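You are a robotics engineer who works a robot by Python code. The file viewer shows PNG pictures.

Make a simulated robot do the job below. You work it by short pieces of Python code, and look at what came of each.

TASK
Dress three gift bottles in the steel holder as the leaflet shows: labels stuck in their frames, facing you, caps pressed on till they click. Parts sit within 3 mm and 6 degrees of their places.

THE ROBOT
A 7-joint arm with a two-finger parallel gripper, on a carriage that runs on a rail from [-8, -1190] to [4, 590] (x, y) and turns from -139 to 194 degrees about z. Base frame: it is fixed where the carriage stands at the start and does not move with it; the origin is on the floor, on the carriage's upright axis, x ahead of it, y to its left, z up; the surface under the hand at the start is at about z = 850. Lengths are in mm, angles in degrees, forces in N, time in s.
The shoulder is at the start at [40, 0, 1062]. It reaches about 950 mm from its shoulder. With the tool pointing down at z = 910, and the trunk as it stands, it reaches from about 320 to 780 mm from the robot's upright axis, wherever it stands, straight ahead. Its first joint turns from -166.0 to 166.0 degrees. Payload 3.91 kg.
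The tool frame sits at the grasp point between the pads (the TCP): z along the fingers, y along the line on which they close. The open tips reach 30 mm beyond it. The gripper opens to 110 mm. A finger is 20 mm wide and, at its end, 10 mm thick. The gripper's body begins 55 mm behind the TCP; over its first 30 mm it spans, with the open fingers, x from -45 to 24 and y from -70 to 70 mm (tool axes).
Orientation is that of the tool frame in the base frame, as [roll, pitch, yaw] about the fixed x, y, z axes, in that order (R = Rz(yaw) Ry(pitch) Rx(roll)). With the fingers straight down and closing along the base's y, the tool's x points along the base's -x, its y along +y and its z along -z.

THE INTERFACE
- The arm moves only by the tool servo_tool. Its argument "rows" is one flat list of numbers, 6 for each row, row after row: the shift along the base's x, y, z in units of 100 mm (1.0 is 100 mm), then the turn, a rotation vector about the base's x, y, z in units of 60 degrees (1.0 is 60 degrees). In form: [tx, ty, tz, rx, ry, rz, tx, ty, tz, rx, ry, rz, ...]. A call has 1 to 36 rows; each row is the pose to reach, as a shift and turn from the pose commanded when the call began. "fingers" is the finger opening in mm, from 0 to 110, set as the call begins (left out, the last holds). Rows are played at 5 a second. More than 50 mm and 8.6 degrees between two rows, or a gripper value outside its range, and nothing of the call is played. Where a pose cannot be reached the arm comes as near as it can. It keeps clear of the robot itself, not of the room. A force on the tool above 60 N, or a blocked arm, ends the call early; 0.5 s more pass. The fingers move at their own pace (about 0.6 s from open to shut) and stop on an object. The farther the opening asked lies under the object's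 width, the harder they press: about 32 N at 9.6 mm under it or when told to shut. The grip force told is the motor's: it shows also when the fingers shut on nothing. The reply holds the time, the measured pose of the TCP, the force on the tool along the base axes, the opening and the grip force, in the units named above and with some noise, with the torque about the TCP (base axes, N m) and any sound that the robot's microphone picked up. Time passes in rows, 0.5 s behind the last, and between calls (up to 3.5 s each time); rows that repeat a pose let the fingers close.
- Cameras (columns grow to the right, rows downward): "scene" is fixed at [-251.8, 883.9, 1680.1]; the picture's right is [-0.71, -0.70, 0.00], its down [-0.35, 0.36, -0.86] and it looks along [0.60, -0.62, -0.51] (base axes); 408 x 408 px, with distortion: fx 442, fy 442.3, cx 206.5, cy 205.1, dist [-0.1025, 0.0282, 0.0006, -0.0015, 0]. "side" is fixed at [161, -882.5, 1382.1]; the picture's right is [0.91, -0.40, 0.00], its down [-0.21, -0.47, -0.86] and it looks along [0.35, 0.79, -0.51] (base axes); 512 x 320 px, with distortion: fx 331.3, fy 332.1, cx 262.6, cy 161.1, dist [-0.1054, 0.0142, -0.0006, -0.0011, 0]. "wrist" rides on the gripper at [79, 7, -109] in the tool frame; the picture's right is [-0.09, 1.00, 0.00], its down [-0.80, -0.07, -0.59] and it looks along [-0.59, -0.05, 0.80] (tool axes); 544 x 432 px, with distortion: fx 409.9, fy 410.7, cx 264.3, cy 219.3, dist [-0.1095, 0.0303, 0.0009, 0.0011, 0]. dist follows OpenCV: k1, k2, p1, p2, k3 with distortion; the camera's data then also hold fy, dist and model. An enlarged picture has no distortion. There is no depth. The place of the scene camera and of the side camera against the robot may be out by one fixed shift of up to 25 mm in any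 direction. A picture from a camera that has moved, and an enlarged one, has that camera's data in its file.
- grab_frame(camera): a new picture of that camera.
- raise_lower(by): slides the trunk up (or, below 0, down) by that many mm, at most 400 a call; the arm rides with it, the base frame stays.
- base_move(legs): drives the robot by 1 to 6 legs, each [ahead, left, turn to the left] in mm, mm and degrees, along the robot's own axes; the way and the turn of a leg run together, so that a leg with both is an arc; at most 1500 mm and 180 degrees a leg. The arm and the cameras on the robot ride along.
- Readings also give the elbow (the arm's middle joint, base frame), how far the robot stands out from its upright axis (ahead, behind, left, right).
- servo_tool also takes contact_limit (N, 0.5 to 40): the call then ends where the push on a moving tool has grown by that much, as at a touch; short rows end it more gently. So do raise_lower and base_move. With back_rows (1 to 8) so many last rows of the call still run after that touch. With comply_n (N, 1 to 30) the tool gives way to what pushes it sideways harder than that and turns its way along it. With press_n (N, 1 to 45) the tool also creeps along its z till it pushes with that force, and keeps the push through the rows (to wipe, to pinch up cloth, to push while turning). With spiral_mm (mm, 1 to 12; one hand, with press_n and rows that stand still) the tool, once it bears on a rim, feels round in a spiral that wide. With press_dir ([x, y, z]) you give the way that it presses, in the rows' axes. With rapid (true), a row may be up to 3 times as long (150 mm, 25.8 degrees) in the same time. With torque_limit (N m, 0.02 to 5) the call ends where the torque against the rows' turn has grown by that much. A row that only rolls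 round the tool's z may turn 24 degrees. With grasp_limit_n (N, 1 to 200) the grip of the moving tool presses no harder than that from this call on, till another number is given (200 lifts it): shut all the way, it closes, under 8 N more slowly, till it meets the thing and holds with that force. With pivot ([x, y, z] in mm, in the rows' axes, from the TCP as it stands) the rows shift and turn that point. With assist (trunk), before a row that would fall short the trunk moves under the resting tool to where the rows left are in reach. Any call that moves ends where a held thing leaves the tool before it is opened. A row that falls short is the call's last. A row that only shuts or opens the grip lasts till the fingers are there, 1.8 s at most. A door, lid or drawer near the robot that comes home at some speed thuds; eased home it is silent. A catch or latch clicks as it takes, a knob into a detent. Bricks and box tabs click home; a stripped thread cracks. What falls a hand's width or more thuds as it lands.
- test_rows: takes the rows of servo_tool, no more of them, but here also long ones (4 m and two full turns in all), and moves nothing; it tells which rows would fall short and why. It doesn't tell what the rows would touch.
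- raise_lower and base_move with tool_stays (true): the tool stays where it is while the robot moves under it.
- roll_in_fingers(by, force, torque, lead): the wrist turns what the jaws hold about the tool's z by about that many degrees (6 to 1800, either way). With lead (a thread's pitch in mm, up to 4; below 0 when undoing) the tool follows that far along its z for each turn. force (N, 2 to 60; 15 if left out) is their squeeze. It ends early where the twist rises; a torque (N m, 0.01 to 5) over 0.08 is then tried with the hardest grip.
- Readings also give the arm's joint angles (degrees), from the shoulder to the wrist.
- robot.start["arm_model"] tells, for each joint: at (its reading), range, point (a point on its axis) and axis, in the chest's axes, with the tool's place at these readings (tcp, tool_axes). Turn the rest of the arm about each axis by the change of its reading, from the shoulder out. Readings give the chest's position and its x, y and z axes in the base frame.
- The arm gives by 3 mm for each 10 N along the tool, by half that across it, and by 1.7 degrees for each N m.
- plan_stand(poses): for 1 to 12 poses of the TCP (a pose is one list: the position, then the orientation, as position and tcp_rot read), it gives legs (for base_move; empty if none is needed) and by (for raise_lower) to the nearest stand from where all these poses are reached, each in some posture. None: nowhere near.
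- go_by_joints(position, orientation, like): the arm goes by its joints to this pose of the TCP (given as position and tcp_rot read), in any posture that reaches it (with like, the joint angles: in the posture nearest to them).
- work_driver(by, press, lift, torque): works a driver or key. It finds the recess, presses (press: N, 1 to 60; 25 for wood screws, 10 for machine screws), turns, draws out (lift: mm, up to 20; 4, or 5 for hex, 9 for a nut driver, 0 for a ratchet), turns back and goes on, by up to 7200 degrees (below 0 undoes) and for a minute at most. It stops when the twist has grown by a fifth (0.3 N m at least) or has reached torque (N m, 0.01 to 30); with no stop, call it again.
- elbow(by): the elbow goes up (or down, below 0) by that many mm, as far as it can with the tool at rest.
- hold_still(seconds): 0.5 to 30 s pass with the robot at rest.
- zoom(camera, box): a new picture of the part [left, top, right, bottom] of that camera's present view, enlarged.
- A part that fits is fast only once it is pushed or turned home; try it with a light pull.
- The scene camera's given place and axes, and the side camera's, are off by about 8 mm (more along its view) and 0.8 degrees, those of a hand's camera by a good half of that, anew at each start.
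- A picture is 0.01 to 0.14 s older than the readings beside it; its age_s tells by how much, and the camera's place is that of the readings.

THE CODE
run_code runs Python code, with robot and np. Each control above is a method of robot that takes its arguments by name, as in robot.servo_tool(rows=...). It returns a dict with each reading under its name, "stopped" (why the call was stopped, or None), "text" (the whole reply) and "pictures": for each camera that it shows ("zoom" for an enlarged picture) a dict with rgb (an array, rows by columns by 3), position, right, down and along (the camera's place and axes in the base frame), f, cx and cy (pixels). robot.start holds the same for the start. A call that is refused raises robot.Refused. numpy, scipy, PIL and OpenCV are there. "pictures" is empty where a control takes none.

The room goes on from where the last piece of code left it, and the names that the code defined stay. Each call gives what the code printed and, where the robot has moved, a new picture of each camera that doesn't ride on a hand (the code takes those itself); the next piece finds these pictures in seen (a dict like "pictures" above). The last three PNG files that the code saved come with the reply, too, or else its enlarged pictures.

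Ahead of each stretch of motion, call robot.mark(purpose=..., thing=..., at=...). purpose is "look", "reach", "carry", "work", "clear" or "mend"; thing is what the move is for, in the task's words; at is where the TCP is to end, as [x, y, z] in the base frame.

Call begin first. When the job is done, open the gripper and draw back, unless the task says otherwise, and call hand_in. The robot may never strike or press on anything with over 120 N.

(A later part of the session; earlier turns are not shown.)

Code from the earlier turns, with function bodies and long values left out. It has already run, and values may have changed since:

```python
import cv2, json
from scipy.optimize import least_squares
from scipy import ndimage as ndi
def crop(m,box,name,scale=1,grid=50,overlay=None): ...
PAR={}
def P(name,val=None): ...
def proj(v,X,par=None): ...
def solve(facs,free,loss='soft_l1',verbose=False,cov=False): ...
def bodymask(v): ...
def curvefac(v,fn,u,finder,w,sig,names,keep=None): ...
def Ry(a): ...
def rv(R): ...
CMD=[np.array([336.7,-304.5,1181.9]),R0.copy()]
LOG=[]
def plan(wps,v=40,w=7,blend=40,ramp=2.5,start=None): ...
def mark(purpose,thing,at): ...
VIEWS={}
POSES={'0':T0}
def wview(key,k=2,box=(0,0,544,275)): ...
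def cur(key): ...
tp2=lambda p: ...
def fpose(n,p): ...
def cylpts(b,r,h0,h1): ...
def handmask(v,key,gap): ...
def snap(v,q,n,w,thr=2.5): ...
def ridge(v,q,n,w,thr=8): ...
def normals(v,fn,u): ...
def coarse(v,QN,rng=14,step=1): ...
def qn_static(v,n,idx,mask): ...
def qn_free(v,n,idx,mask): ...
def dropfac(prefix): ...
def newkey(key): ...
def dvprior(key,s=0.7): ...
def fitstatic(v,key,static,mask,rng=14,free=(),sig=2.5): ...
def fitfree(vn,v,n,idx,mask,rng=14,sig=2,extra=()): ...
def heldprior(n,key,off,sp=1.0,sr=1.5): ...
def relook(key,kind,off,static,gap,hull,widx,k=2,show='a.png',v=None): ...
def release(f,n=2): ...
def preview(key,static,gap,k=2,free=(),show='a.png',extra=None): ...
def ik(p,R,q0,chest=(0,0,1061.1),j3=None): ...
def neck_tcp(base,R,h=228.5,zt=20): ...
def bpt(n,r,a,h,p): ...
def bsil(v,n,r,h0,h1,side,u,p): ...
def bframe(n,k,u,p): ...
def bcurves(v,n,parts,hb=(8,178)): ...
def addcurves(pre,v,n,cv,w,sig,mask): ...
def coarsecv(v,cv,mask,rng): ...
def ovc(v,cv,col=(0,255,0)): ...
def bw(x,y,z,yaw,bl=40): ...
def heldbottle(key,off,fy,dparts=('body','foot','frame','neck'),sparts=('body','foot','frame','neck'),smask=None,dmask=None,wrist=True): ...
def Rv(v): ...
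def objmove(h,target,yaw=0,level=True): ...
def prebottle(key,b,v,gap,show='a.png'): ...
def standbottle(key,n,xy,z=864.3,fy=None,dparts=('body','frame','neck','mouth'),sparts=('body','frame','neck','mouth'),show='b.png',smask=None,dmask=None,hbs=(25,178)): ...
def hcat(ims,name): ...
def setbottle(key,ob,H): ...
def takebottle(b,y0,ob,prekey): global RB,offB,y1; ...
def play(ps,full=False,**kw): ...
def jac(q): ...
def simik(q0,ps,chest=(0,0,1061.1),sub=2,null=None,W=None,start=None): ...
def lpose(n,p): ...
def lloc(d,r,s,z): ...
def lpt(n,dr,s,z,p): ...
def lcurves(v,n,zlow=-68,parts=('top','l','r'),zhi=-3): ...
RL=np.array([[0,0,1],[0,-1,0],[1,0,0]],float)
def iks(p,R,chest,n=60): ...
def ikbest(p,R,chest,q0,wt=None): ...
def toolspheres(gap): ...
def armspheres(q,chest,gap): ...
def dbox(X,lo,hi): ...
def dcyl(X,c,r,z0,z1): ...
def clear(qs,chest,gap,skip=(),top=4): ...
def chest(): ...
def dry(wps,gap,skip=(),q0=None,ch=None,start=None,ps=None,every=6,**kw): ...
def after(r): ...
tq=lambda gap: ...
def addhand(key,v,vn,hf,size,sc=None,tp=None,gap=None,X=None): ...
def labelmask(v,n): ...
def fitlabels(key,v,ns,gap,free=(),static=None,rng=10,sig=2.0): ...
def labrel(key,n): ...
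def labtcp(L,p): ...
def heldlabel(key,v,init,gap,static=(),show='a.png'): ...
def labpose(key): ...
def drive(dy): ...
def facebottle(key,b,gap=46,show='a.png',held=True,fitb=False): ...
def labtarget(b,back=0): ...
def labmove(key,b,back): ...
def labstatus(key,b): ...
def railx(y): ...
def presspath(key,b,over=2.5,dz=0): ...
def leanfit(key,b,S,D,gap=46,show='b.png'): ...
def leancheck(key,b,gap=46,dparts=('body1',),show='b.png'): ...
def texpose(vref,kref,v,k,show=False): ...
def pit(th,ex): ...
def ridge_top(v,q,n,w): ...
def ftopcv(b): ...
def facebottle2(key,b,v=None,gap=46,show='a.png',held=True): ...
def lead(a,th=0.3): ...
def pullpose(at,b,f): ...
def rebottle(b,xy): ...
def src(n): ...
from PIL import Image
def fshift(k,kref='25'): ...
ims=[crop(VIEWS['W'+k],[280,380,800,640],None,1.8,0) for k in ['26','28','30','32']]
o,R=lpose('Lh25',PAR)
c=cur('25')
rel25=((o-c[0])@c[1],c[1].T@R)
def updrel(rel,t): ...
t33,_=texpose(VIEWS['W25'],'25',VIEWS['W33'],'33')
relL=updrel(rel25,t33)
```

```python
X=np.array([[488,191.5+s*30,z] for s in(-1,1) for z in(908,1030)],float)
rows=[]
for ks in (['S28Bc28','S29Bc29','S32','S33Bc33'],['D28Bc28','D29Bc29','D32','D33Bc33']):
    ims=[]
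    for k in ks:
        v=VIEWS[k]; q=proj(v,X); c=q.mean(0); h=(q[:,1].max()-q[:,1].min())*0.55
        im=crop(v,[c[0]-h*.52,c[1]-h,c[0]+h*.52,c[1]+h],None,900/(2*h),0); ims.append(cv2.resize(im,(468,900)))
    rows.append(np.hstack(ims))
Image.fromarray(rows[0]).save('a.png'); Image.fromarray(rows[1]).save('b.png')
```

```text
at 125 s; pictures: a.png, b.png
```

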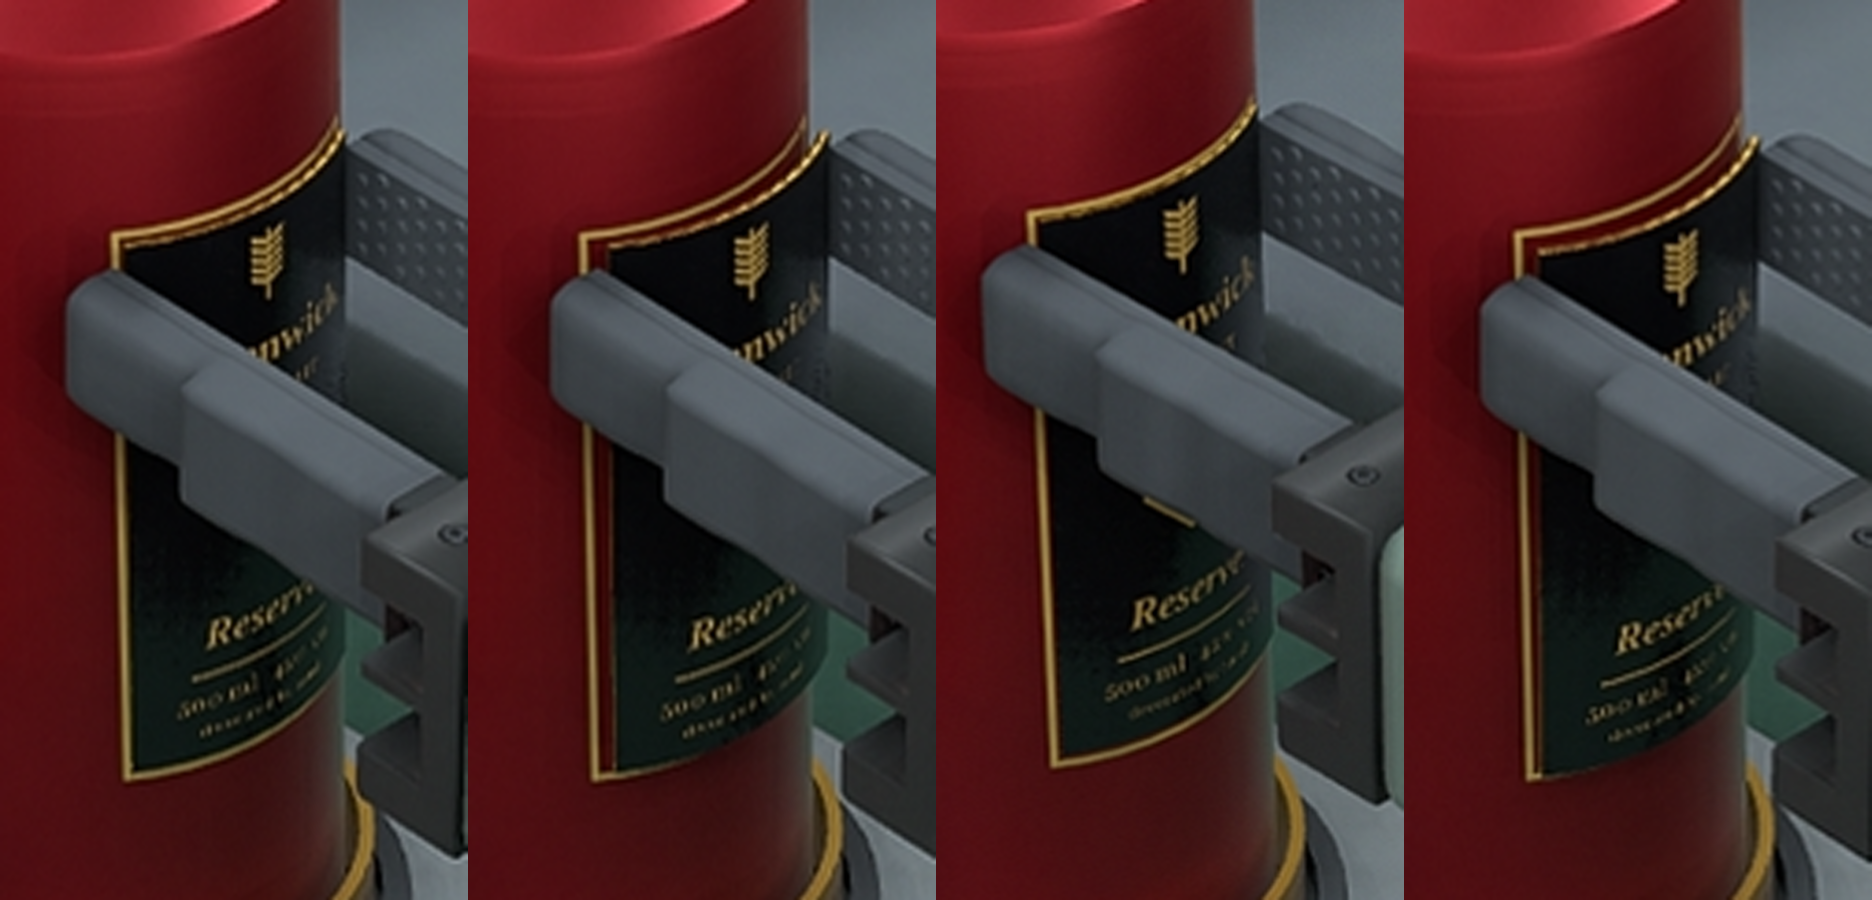

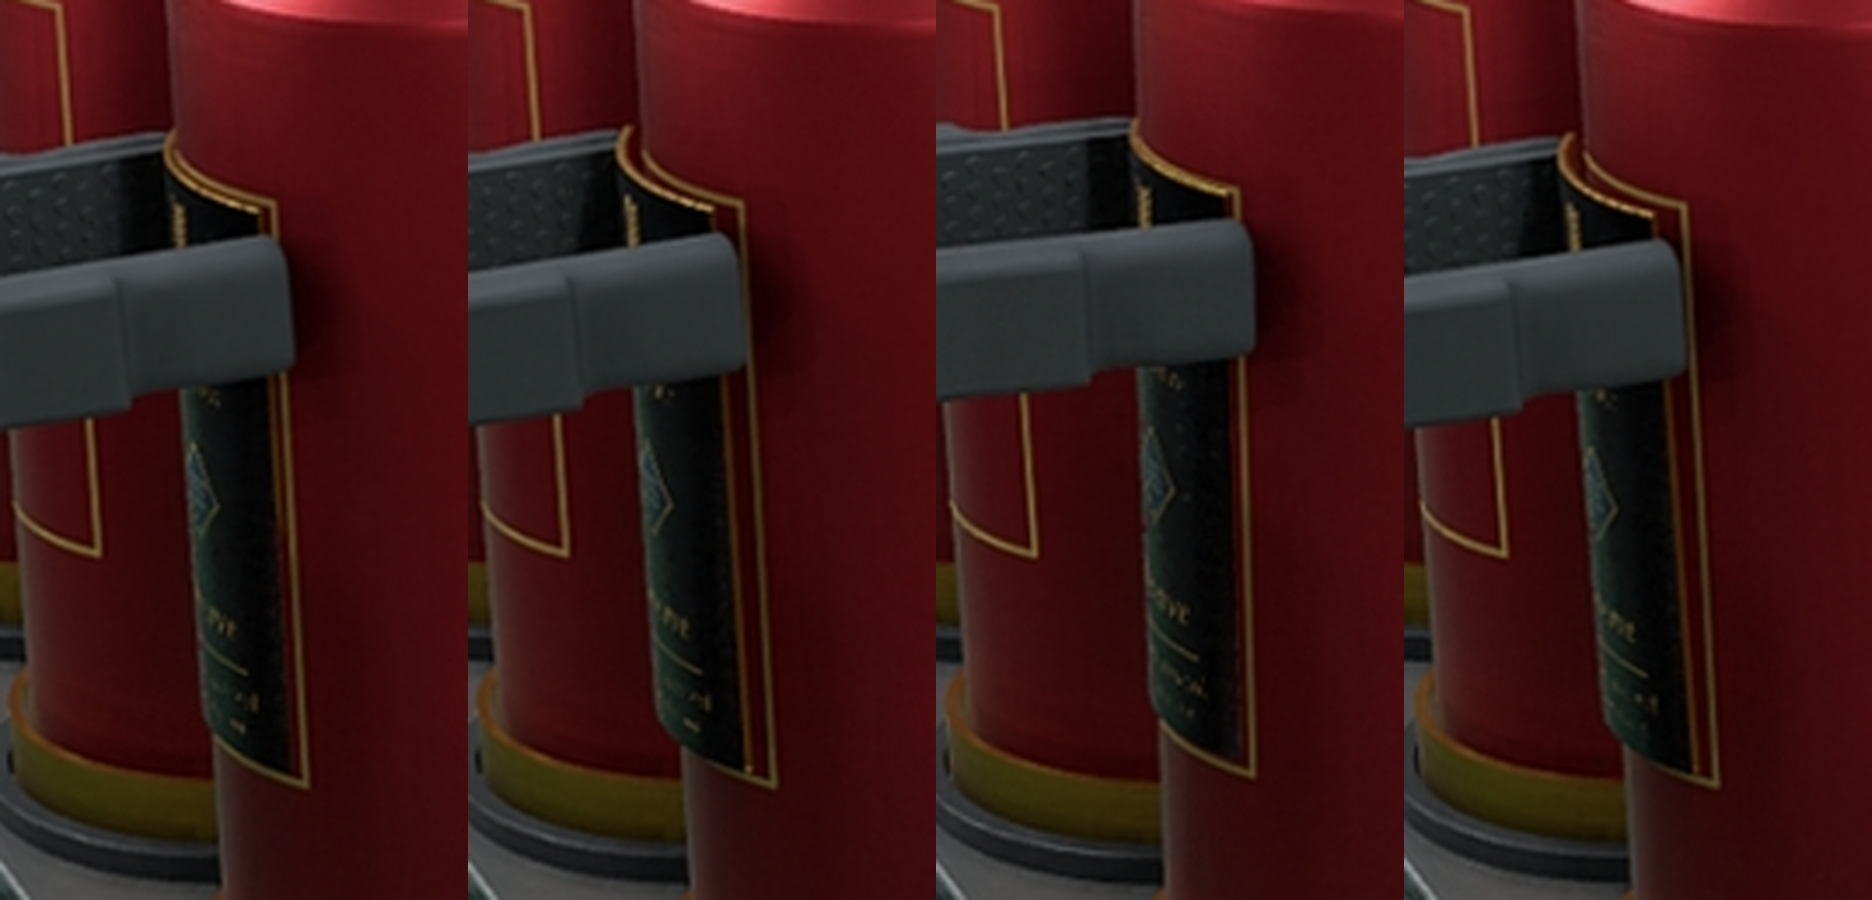

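```python
def pshift(k0,k1,box):
    a=VIEWS['W'+k0]['rgb'].astype(np.float32); b=VIEWS['W'+k1]['rgb'].astype(np.float32)
    l,t,r,bb=box; f=lambda im:cv2.GaussianBlur(im[...,0]-im[...,2],(0,0),1)
    A=f(a)[t:bb,l:r]; B=f(b); yy,xx=np.mgrid[t:bb,l:r]
    def res(s): g=ndi.map_coordinates(B,[yy+s[1],xx+s[0]],order=1); return ((g-g.mean())/g.std()-(A-A.mean())/A.std()).ravel()
    s=least_squares(res,[0.,0.],jac=lambda a:np.stack([(res(a+np.eye(2)[i]*.2)-res(a-np.eye(2)[i]*.2))/.4 for i in range(2)],1)); return np.round(s.x,2).tolist()
B={'wheat':(480,462,560,570),'text':(395,570,680,645),'grain':(450,648,635,688),'diam':(485,728,615,790)}
for a,b in [('25','26'),('27','28'),('28','29'),('29','30'),('30','31'),('31','32'),('32','33')]:
    print(a,b,{n:pshift(a,b,bx) for n,bx in B.items()})
v=VIEWS['W25']
for z in (-5,-10,-15,-20,-25,-30,-35,-40,-45,-50,-55):
    X=lpt('Lh25',0,np.array([0.]),z,PAR); print(z,proj(v,X)[0],'per mm out',(proj(v,X+[1,0,0])-proj(v,X))[0],'per mm up',(proj(v,X+[0,0,1])-proj(v,X))[0])
```

```text
25 26 {'wheat': [0.0, 0.0], 'text': [0.0, 0.0], 'grain': [0.01, -0.0], 'diam': [0.01, 0.04]}
27 28 {'wheat': [-0.03, -3.62], 'text': [0.12, -1.4], 'grain': [0.2, -0.37], 'diam': [0.39, 1.79]}
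28 29 {'wheat': [0.01, 0.02], 'text': [-0.01, 0.01], 'grain': [-0.02, 0.01], 'diam': [0.0, 0.01]}
29 30 {'wheat': [-0.03, -0.0], 'text': [-0.0, 0.0], 'grain': [0.01, 0.01], 'diam': [-0.01, 0.01]}
30 31 {'wheat': [-0.01, -0.0], 'text': [0.01, 0.01], 'grain': [0.0, -0.0], 'diam': [0.01, -0.0]}
31 32 {'wheat': [0.19, 0.62], 'text': [0.29, -1.27], 'grain': [0.36, -2.09], 'diam': [0.49, -3.78]}
32 33 {'wheat': [-0.04, 0.07], 'text': [-0.06, 0.01], 'grain': [-0.05, -0.01], 'diam': [-0.04, -0.09]}
-5 [518.87 482.81] per mm out [ 0.03 -3.59] per mm up [-0.78 -7.31]
-10 [522.62 518.49] per mm out [ 0.01 -3.71] per mm up [-0.75 -7.04]
-15 [526.24 552.85] per mm out [-0.01 -3.81] per mm up [-0.72 -6.78]
-20 [529.72 585.97] per mm out [-0.03 -3.91] per mm up [-0.69 -6.53]
-25 [533.08 617.91] per mm out [-0.04 -3.99] per mm up [-0.67 -6.3 ]
-30 [536.32 648.72] per mm out [-0.06 -4.07] per mm up [-0.65 -6.09]
-35 [539.45 678.48] per mm out [-0.07 -4.14] per mm up [-0.62 -5.88]
-40 [542.47 707.23] per mm out [-0.08 -4.21] per mm up [-0.6  -5.68]
-45 [545.4  735.03] per mm out [-0.1  -4.26] per mm up [-0.58 -5.49]
-50 [548.22 761.91] per mm out [-0.11 -4.32] per mm up [-0.56 -5.32]
-55 [550.96 787.93] per mm out [-0.12 -4.36] per mm up [-0.55 -5.15]
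at 125 s; pictures: none, as the robot has not moved
```

```python
def subedge(v,q,n,w=5,ch=None):
    im=v['rgb'].astype(np.float32); t=np.arange(-w,w+.01,.25); out=[];st_=[]
    for a,b in zip(q,n):
        tg=np.array([-b[1],b[0]])
        S=np.stack([np.mean([ndi.map_coordinates(im[...,c],[a[1]+t*b[1]+j*tg[1],a[0]+t*b[0]+j*tg[0]],order=1) for j in(-2,-1,0,1,2)],0) for c in range(3)],1)
        g=np.linalg.norm(np.gradient(ndi.gaussian_filter1d(S,2,axis=0),axis=0),axis=1); i=g.argmax(); m=(np.abs(t-t[i])<=2); ww=np.clip(g[m]-.4*g[i],0,None)
        out.append(a+b*(t[m]@ww/ww.sum())); st_.append(g[i])
    return np.array(out),np.array(st_)
def relbottle(k,b,rel,init=None,gap=45.5,show=None,v=None):
    """bottle pose as seen from wrist view k (hand pose taken as is); clearances of label and finger tips"""
    v=v or VIEWS['W'+k]; n='Bq'+k; c=cur(k); P('x_'+n,PAR['x_'+b] if init is None else init); P('f'+n,PAR['f'+b])
    hm=handmask(v,k,gap); x0=PAR['x_'+n].copy()
    for w in (14,5,3):
        fs=[]; ov_=[]
        for s in(-1,1):
            u=np.linspace(0,1,70); fn=lambda u,p,s=s:bsil(v,n,p['dF'][0]-0.1,60,180,s,u,p)
            q,nn=normals(v,lambda u:fn(u,PAR),u); ok=hm(q)&hm(q+[0,14])&hm(q-[0,14])&hm(q+[12,0])&hm(q-[12,0]); E,sg=subedge(v,q[ok],nn[ok],w); g=sg>2.5
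            uu=u[ok][g]; E=E[g]; N=nn[ok][g]; ov_.append((E,(0,255,0)))
            fs.append((lambda p,fn=fn,uu=uu,E=E,N=N:np.sum((proj(v,fn(uu,p))-E)*N,1)/0.3,['x_'+n]))
        tag,fn,u,fd,names=ftopcv(n); f,E=curvefac(v,fn,u,fd,max(w,4) if w<10 else 22,0.5,['x_'+n],None); fs.append((f,['x_'+n])); ov_.append((E,(0,255,255)))
        fs.append((lambda p:(p['x_'+n]-x0)/[20,20,20,1.0,5],['x_'+n]))
        solve(fs,['x_'+n])
    o,R=fpose(n,PAR); lo=c[0]+c[1]@rel[0]; lR=c[1]@rel[1]; d=PAR['dL']
    rad=lambda X:np.linalg.norm(((X-o)@R)[:,:2],axis=1)
    tips=np.array([[x,s*gap/2,30] for x in(10,-10) for s in(1,-1)])@c[1].T+c[0]
    lab=np.vstack([lloc(d,d[0]-d[2],np.array([-1.,0,1]),z) for z in(0,-96.3)])@lR.T+lo
    print(k,'tips up/low',np.round(rad(tips)-40,2),'label top',np.round(rad(lab)[:3]-40,2),'bottom',np.round(rad(lab)[3:]-40,2),'top h',np.round(((lab[1]-o)@R)[2],2),'rel rot',rv(R.T@lR))
    if show: crop(v,[0,0,3000,3000],show,1,100,ov_)
    return n
for k in ['25','26','27','28','29','30','31','32','33']:
    t,_=texpose(VIEWS['W25'],'25',VIEWS['W'+k],k); rel=updrel(rel25,t); c=cur(k)
    init=None
    if k in('26','30','32'):
        Q=Ry(1.9); piv=np.array([562.2,191.5,865.2]); o=piv+Q@np.array([-39,0,0.]); top=o+Q@[0,0,143]
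        o=o+[c[0][0]+30+33-top[0],0,0]; init=np.r_[o,0,1.9]
    relbottle(k,'Bc',rel,init,show='a.png' if k=='32' else ('b.png' if k=='30' else None))
```

```text
Traceback (most recent call last):
  File "code88", line 37, in <module>
    relbottle(k,'Bc',rel,init,show='a.png' if k=='32' else ('b.png' if k=='30' else None))
    ~~~~~~~~~^^^^^^^^^^^^^^^^^^^^^^^^^^^^^^^^^^^^^^^^^^^^^^^^^^^^^^^^^^^^^^^^^^^^^^^^^^^^^
  File "code88", line 23, in relbottle
    solve(fs,['x_'+n])
    ~~~~~^^^^^^^^^^^^^
  File "code8", line 52, in solve
    s=least_squares(fun,x0,jac,loss=loss,f_scale=1.5,x_scale='jac',max_nfev=40)
  File "code8", line 42, in fun
    p=mk(x); return np.concatenate([np.ravel(f(p)) for f,_ in fs])
                                             ~^^^
TypeError: 'tuple' object is not callable
at 125 s; pictures: none, as the robot has not moved
```

```python
def relbottle(k,b,rel,init=None,gap=45.5,show=None,v=None):
    """bottle pose as seen from wrist view k (hand pose taken as is); clearances of label and finger tips"""
    v=v or VIEWS['W'+k]; n='Bq'+k; c=cur(k); P('x_'+n,PAR['x_'+b] if init is None else init); P('f'+n,PAR['f'+b])
    hm=handmask(v,k,gap); x0=PAR['x_'+n].copy()
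    for w in (14,5,3):
        fs=[]; ov_=[]
        for s in(-1,1):
            u=np.linspace(0,1,70); fn=lambda u,p,s=s:bsil(v,n,p['dF'][0]-0.1,60,180,s,u,p)
            q,nn=normals(v,lambda u:fn(u,PAR),u); ok=hm(q)&hm(q+[0,14])&hm(q-[0,14])&hm(q+[12,0])&hm(q-[12,0]); E,sg=subedge(v,q[ok],nn[ok],w); g=sg>2.5
            uu=u[ok][g]; E=E[g]; N=nn[ok][g]; ov_.append((E,(0,255,0)))
            fs.append((lambda p,fn=fn,uu=uu,E=E,N=N:np.sum((proj(v,fn(uu,p))-E)*N,1)/0.3,['x_'+n]))
        tag,fn,u,fd,names=ftopcv(n); f,E=curvefac(v,fn,u,fd,max(w,4) if w<10 else 22,0.5,['x_'+n],None)
        if f: fs.append(f); ov_.append((E,(0,255,255)))
        fs.append((lambda p:(p['x_'+n]-x0)/[20,20,20,1.0,5],['x_'+n]))
        solve(fs,['x_'+n])
    o,R=fpose(n,PAR); lo=c[0]+c[1]@rel[0]; lR=c[1]@rel[1]; d=PAR['dL']
    rad=lambda X:np.linalg.norm(((X-o)@R)[:,:2],axis=1)
    tips=np.array([[x,s*gap/2,30] for x in(10,-10) for s in(1,-1)])@c[1].T+c[0]
    lab=np.vstack([lloc(d,d[0]-d[2],np.array([-1.,0,1]),z) for z in(0,-96.3)])@lR.T+lo
    print(k,'tips up/low',np.round(rad(tips)-40,2),'label top',np.round(rad(lab)[:3]-40,2),'bottom',np.round(rad(lab)[3:]-40,2),'top h',np.round(((lab[1]-o)@R)[2],2),'rel rot',rv(R.T@lR))
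    if show: crop(v,[0,0,3000,3000],show,1,100,ov_)
    return n
for k in ['25','26','27','28','29','30','31','32','33']:
    t,_=texpose(VIEWS['W25'],'25',VIEWS['W'+k],k); rel=updrel(rel25,t); c=cur(k)
    init=None
    if k in('26','30','32'):
        Q=Ry(1.9); piv=np.array([562.2,191.5,865.2]); o=piv+Q@np.array([-39,0,0.]); top=o+Q@[0,0,143]
        o=o+[c[0][0]+30+33-top[0],0,0]; init=np.r_[o,0,1.9]
    relbottle(k,'Bc',rel,init,show='a.png' if k=='32' else ('b.png' if k=='30' else None))
```

```text
25 tips up/low [2.1  2.39 2.04 2.29] label top [2.24 2.9  2.65] bottom [1.82 2.45 2.31] top h 151.88 rel rot [ 0.04 -0.27 -0.85]
26 tips up/low [-0.69 -0.64 -0.62 -0.71] label top [-0.63 -0.63 -0.43] bottom [-0.4  -0.61 -0.61] top h 153.24 rel rot [-0.21  0.02 -0.51]
27 tips up/low [2.63 2.76 2.8  2.8 ] label top [2.74 3.39 2.99] bottom [3.41 3.98 3.36] top h 152.86 rel rot [-0.17  0.36 -0.62]
28 tips up/low [-0.18 -0.13 -0.69 -0.62] label top [-0.84 -0.87 -0.61] bottom [-0.84 -0.76 -0.43] top h 152.62 rel rot [ 0.1   0.07 -0.54]
29 tips up/low [2.36 1.69 1.76 1.12] label top [1.72 1.76 1.24] bottom [1.28 1.43 1.12] top h 153.48 rel rot [ 0.18 -0.2  -0.76]
30 tips up/low [-0.58 -0.33 -0.79 -0.67] label top [-1.29 -1.28 -0.84] bottom [0.13 0.13 0.08] top h 152.27 rel rot [-0.26  0.84 -0.65]
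31 tips up/low [2.51 2.75 1.87 2.01] label top [1.89 2.49 2.32] bottom [1.33 1.61 1.38] top h 151.71 rel rot [-0.22 -0.52 -0.52]
32 tips up/low [-0.77 -0.65 -0.79 -0.7 ] label top [-1.49 -1.58 -1.13] bottom [-0.92 -0.98 -0.71] top h 153.09 rel rot [-0.08  0.35 -0.36]
33 tips up/low [2.05 2.08 1.7  1.77] label top [1.41 1.84 1.69] bottom [0.37 0.72 0.84] top h 152.46 rel rot [ 0.09 -0.67 -0.61]
at 125 s; pictures: b.png, a.png
```

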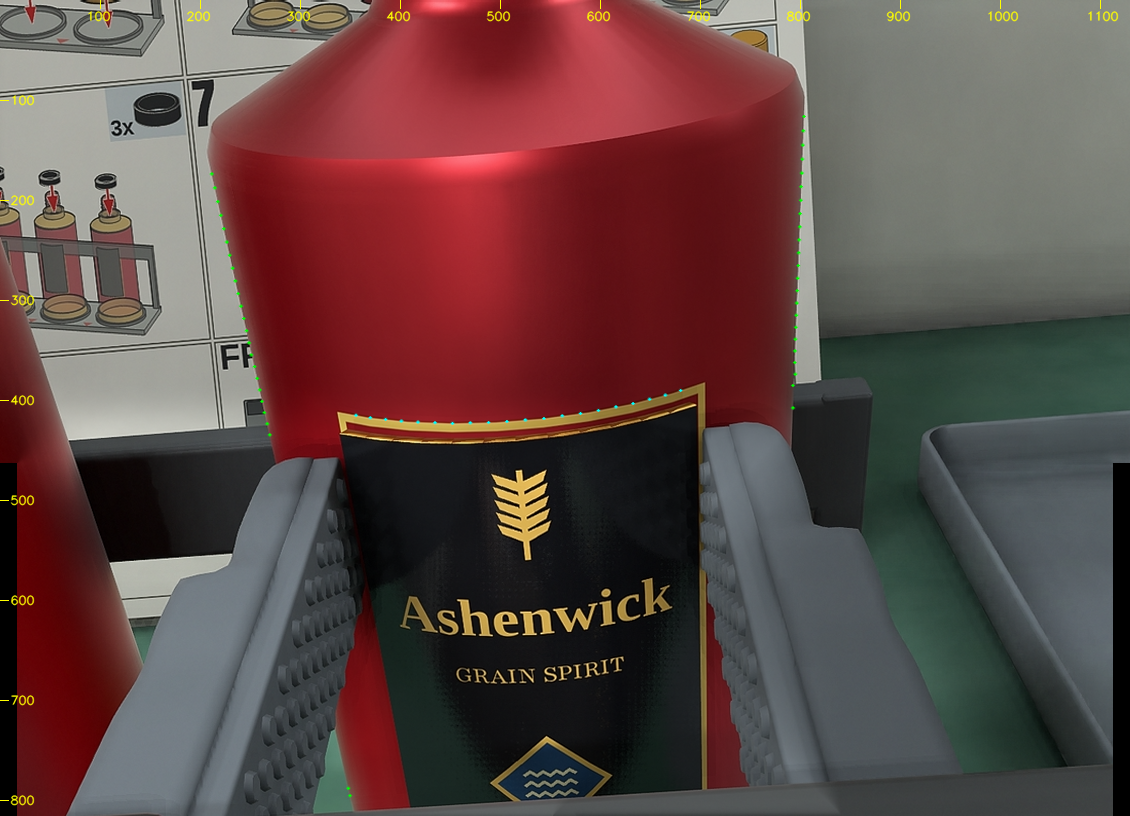

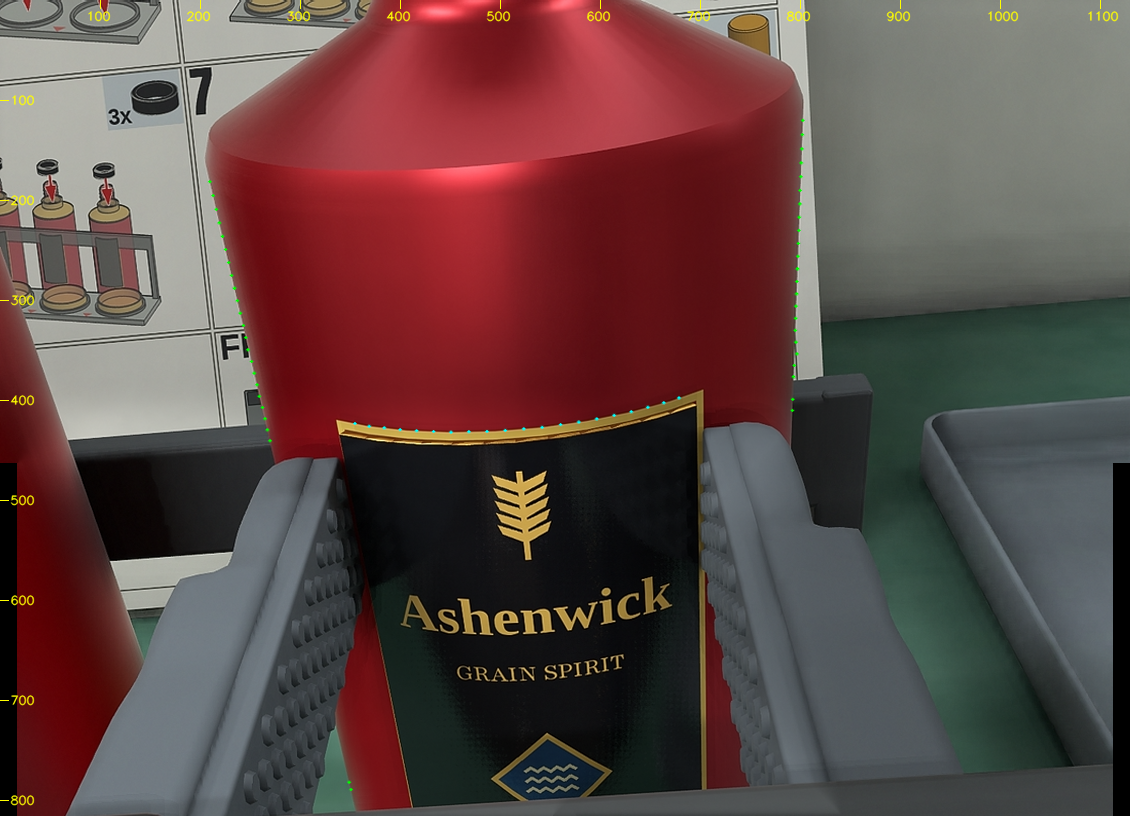

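```python
ims=[]
for k in ['25','26','28','30','32','33']:
    im=crop(VIEWS['W'+k],[330,392,710,458],None,4.6,0); cv2.putText(im,k,(800,290),0,1,(255,255,255),2); ims.append(im)
Image.fromarray(np.vstack(ims)).save('a.png')
```

```text
at 125 s; pictures: a.png
```

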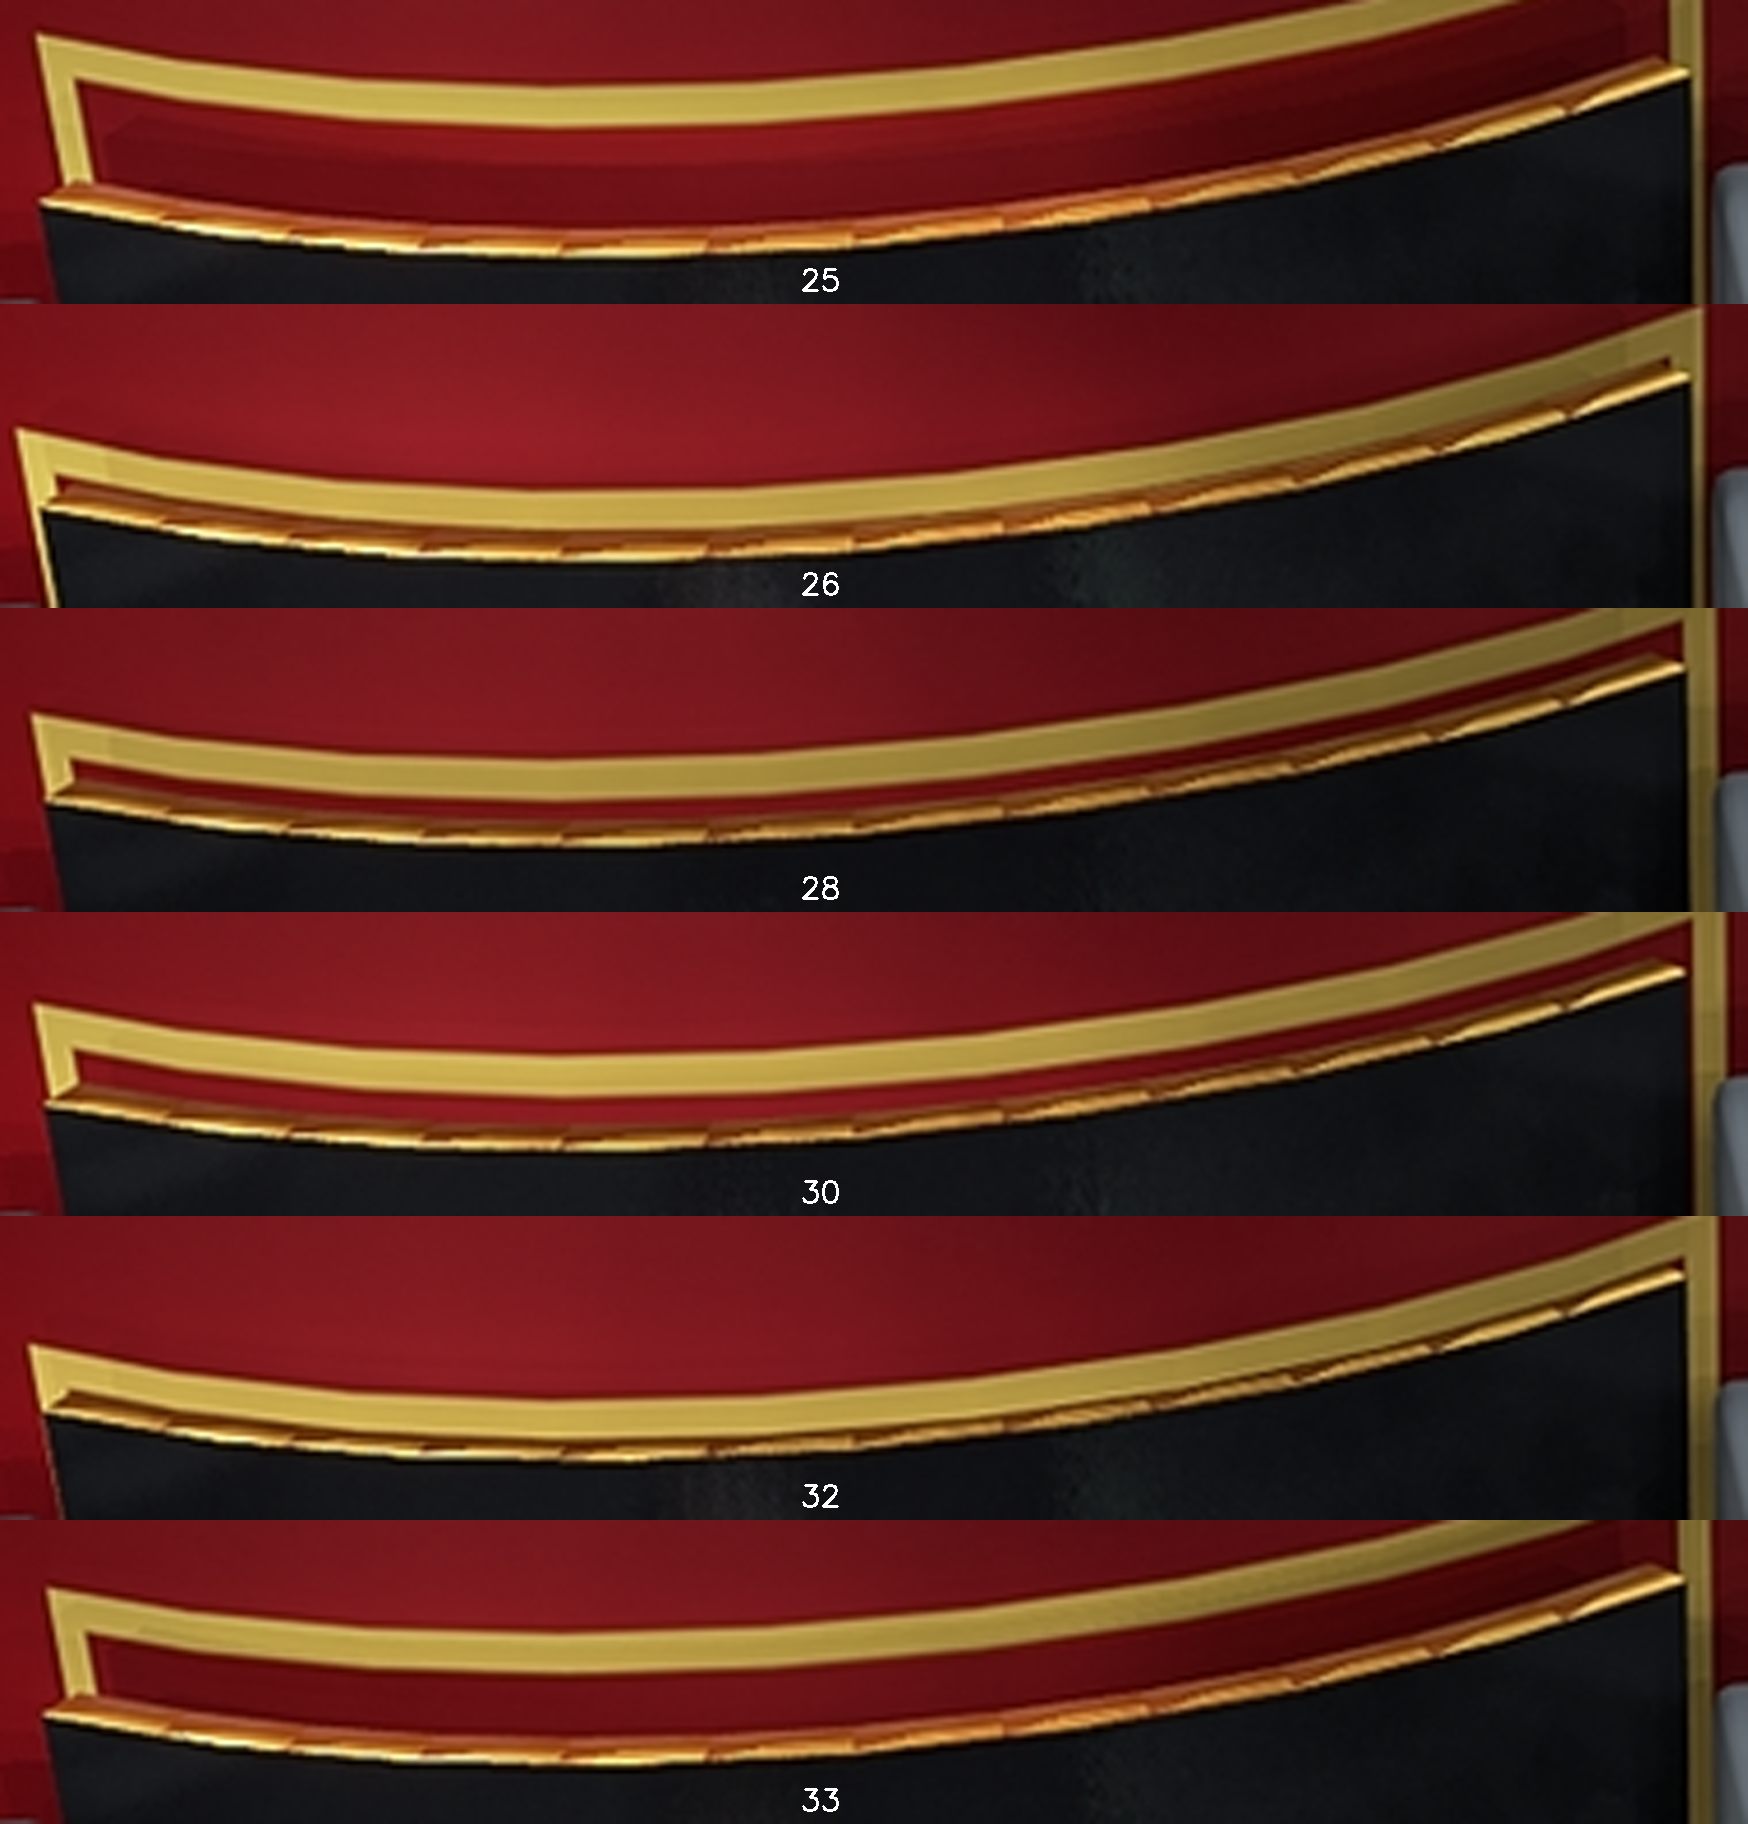

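```python
def labpose_rel(k,n,rel):
    c=cur(k); o,R=fpose(n,PAR); return c[0]+c[1]@rel[0],c[1]@rel[1]
def labgoal(k,b,rel,back,pitch=0.1,dh=0):
    """hand command that sets the label (as seen in view k against the bottle fit Bq<k>) 'back' mm off its place"""
    n='Bq'+k; lo,lR=labpose_rel(k,n,rel); t,Rt=labtarget(n,back); t=t+[0,0,dh]; Rt=Rt@Ry(pitch); Q=Rt@lR.T
    return t+Q@(CMD[0]-lo),Q@CMD[1]
g=labgoal('33','Bc',relL,0); print('touch pose',g[0],rv(g[1]@RL.T),'now',CMD[0],rv(CMD[1]@RL.T), 'Bq',PAR['x_Bq33'])
print(labmove('33','Bc',0)[0],rv(labmove('33','Bc',0)[1]@RL.T))
```

```text
touch pose [ 459.23  192.15 1004.58] [-0.09 -0.1  -0.92] now [ 457.56  192.32 1004.19] [ 0.01 -0.86 -0.79] Bq [522.91 191.46 865.37  -0.01   0.06]
[ 459.45  192.16 1004.42] [-0.08 -0.25 -0.92]
at 125 s; pictures: none, as the robot has not moved
```

```python
gp=g[0].copy(); gR=Rv([-0.05,-0.15,-0.92])@RL
tgt=gp-[1.3,0,0]
mark('mend','label 1: lift clear and set on again',tgt)
ps=plan([(gp-[30,0,0],gR,0)],v=12,ramp=2)
ps+=plan([(tgt,gR)],v=8,ramp=2.5,start=ps[-1])
print(len(ps))
r=play(ps,grasp_limit_n=3.5)
v=wview('34',3,(95,0,450,260))
t,e=texpose(VIEWS['W25'],'25',v,'34'); print(t,e); relL=updrel(rel25,t)
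relbottle('34','Bc',relL,show='a.png')
```

```text
12
t 127.3 pos [ 457.   192.6 1004.3] err [-0.93  0.45 -0.28] [ 0.06 -0.15  0.02] F [0.1, -0.1, -0.1] M [-0.02, -0.01, -0.04] gap 45.6 grip 3.9 q [-62, 38, -5, 127, -120, 80, -12] stop None
   extra {"joints allow a turn about the tool's z of": [210.0, -170.0]}
[-0.08 -0.    0.79  0.16 -0.47 -0.16] 0.0058515454
34 tips up/low [2.45 1.48 2.29 1.35] label top [1.76 1.68 1.06] bottom [1.65 1.63 1.09] top h 152.04 rel rot [ 0.08 -0.03 -0.62]
at 127 s; pictures: scene, side, a.png
```

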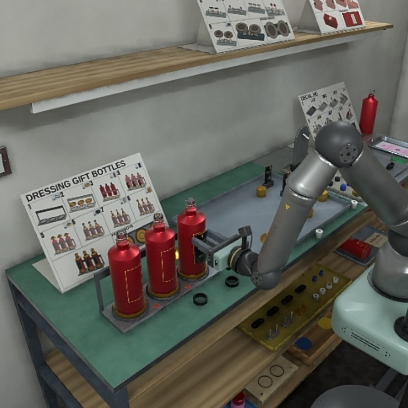

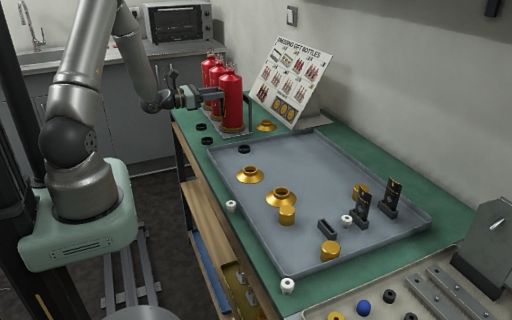

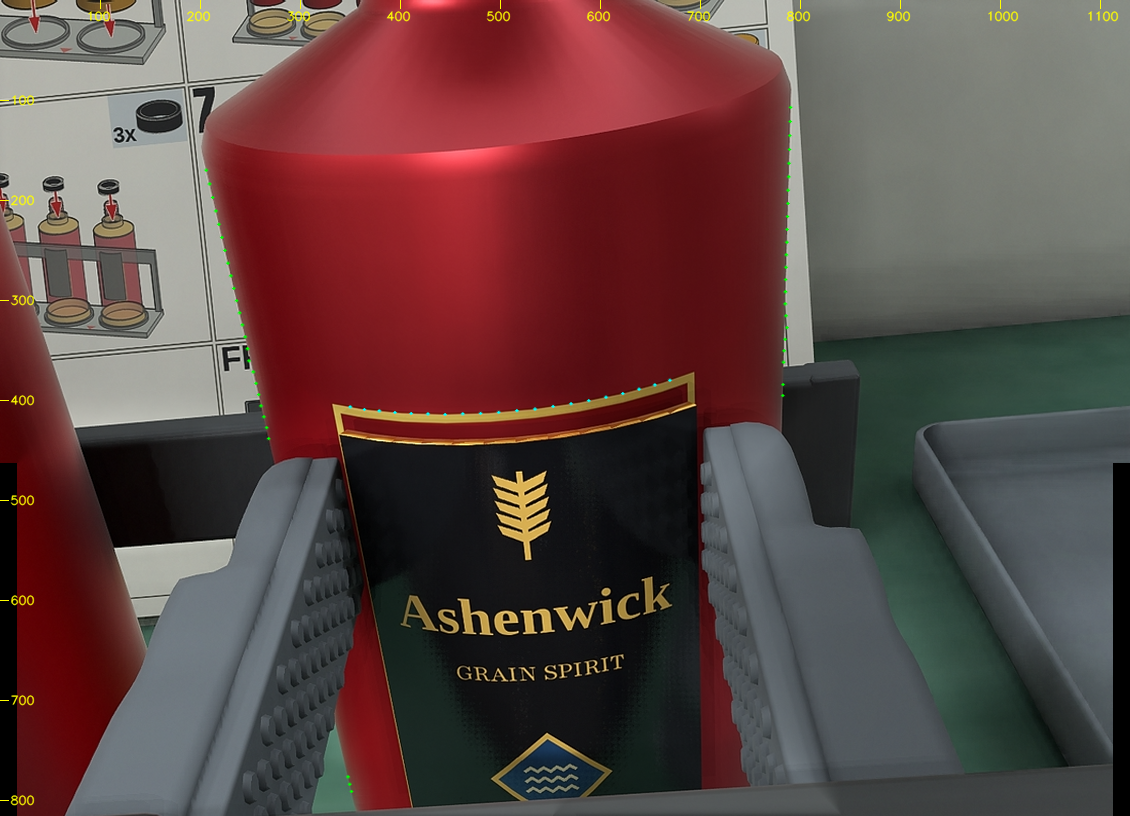

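```python
g=labgoal('34','Bc',relL,-1.4); print(g[0]-CMD[0],rv(g[1]@CMD[1].T))
gR=Ry(0.1)@CMD[1]; gp=g[0]
ps=[(gp-[d,0,0],gR) for d in (2.4,1.7,1.1,0.7,0.4,0.2,0,0,0,0)]
mark('mend','label 1: set on gently',gp)
r=play(ps)
v=wview('35',3,(95,0,450,260))
t,e=texpose(VIEWS['W25'],'25',v,'35'); print(t,e); relL=updrel(rel25,t)
relbottle('35','Bc',relL,show='a.png')
```

```text
[3.06 0.73 0.53] [-0.08  0.13 -0.11]
t 129.4 pos [ 461.   193.  1004.8] err [ 0.01  0.13 -0.3 ] [ 0.05 -0.15  0.02] F [1.0, -0.1, -0.3] M [0.02, 0.01, -0.05] gap 45.6 grip 3.8 q [-62, 38, -5, 126, -120, 79, -12] stop None
   extra {'mean force': [0.02, 0.23, -0.36], "joints allow a turn about the tool's z of": [210.0, -170.0]}
[-0.08 -0.    0.78  0.14 -0.52 -0.16] 0.0059889914
35 tips up/low [-0.47 -0.06 -0.56 -0.14] label top [-1.18 -1.02 -0.52] bottom [-0.89 -0.65 -0.2 ] top h 152.99 rel rot [ 0.02  0.22 -0.62]
at 129 s; pictures: scene, side, a.png
```

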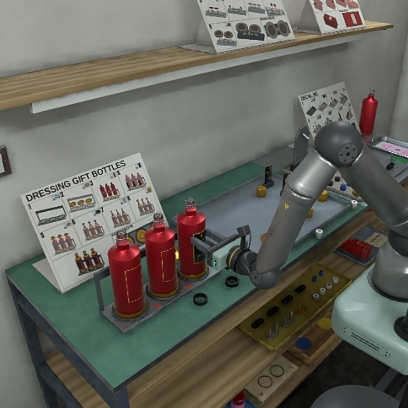

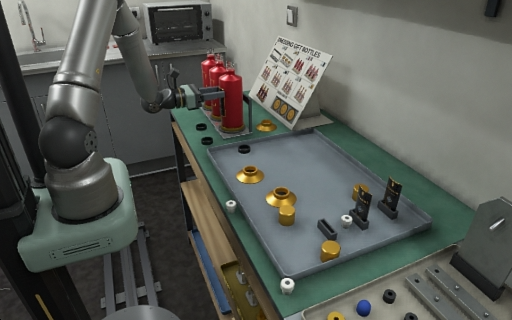

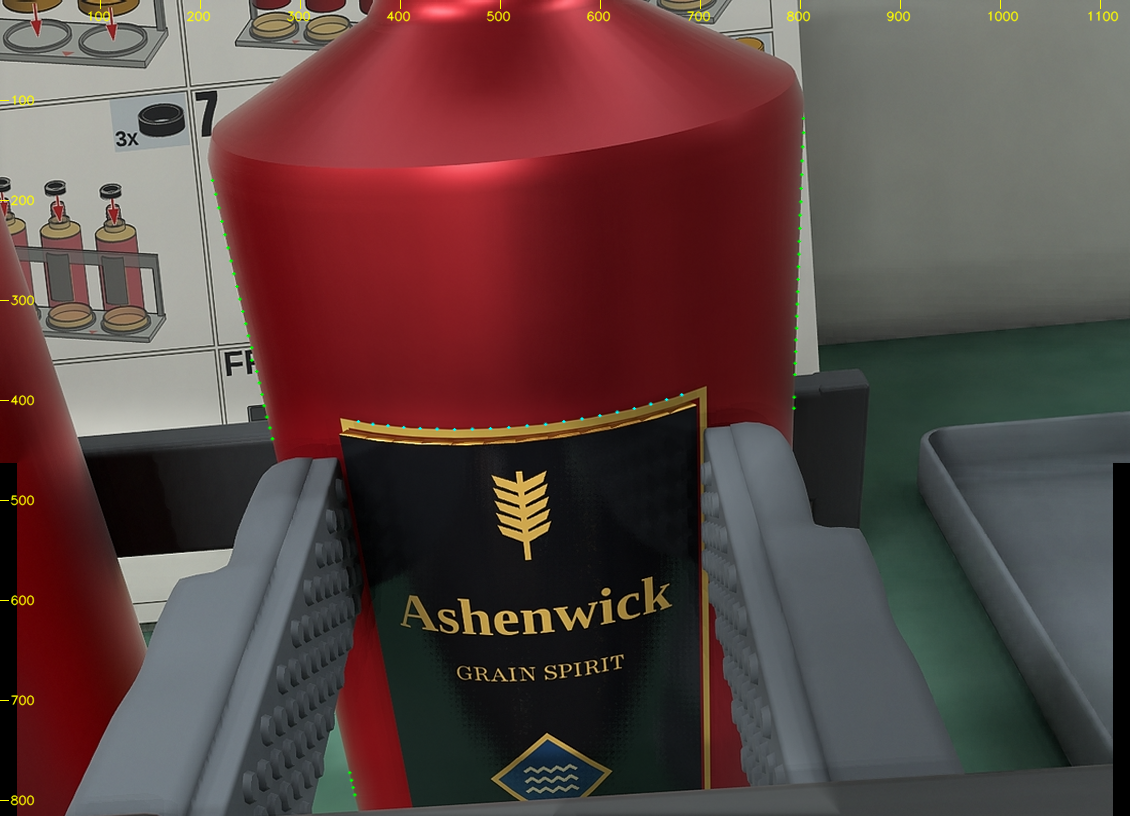

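```python
for a,b in [('33','34'),('34','35')]:
    print(a,b,{n:pshift(a,b,bx) for n,bx in B.items()})
print([np.round(x,3).tolist() for x in fshift('34')],[np.round(x,3).tolist() for x in fshift('35')])
ims=[]
for k in ['28','30','32','34','35']:
    im=crop(VIEWS['W'+k],[330,385,712,458],None,4.6,0); cv2.putText(im,k,(800,320),0,1,(255,255,255),2); ims.append(im)
Image.fromarray(np.vstack(ims)).save('a.png')
leancheck('35','Bc',show=None)
```

```text
33 34 {'wheat': [0.02, 0.0], 'text': [0.02, 0.01], 'grain': [0.01, 0.0], 'diam': [0.01, -0.02]}
34 35 {'wheat': [-0.04, -0.04], 'text': [-0.02, 0.04], 'grain': [-0.02, 0.08], 'diam': [-0.02, 0.15]}
[[0.121, 0.059], [-0.146, 0.021]] [[0.199, 0.065], [-0.15, -0.012]]
Bc35 [522.93 191.42 864.69   0.     0.08] was [523.24 191.5  865.33  -0.     0.  ]
at 129 s; pictures: a.png
```

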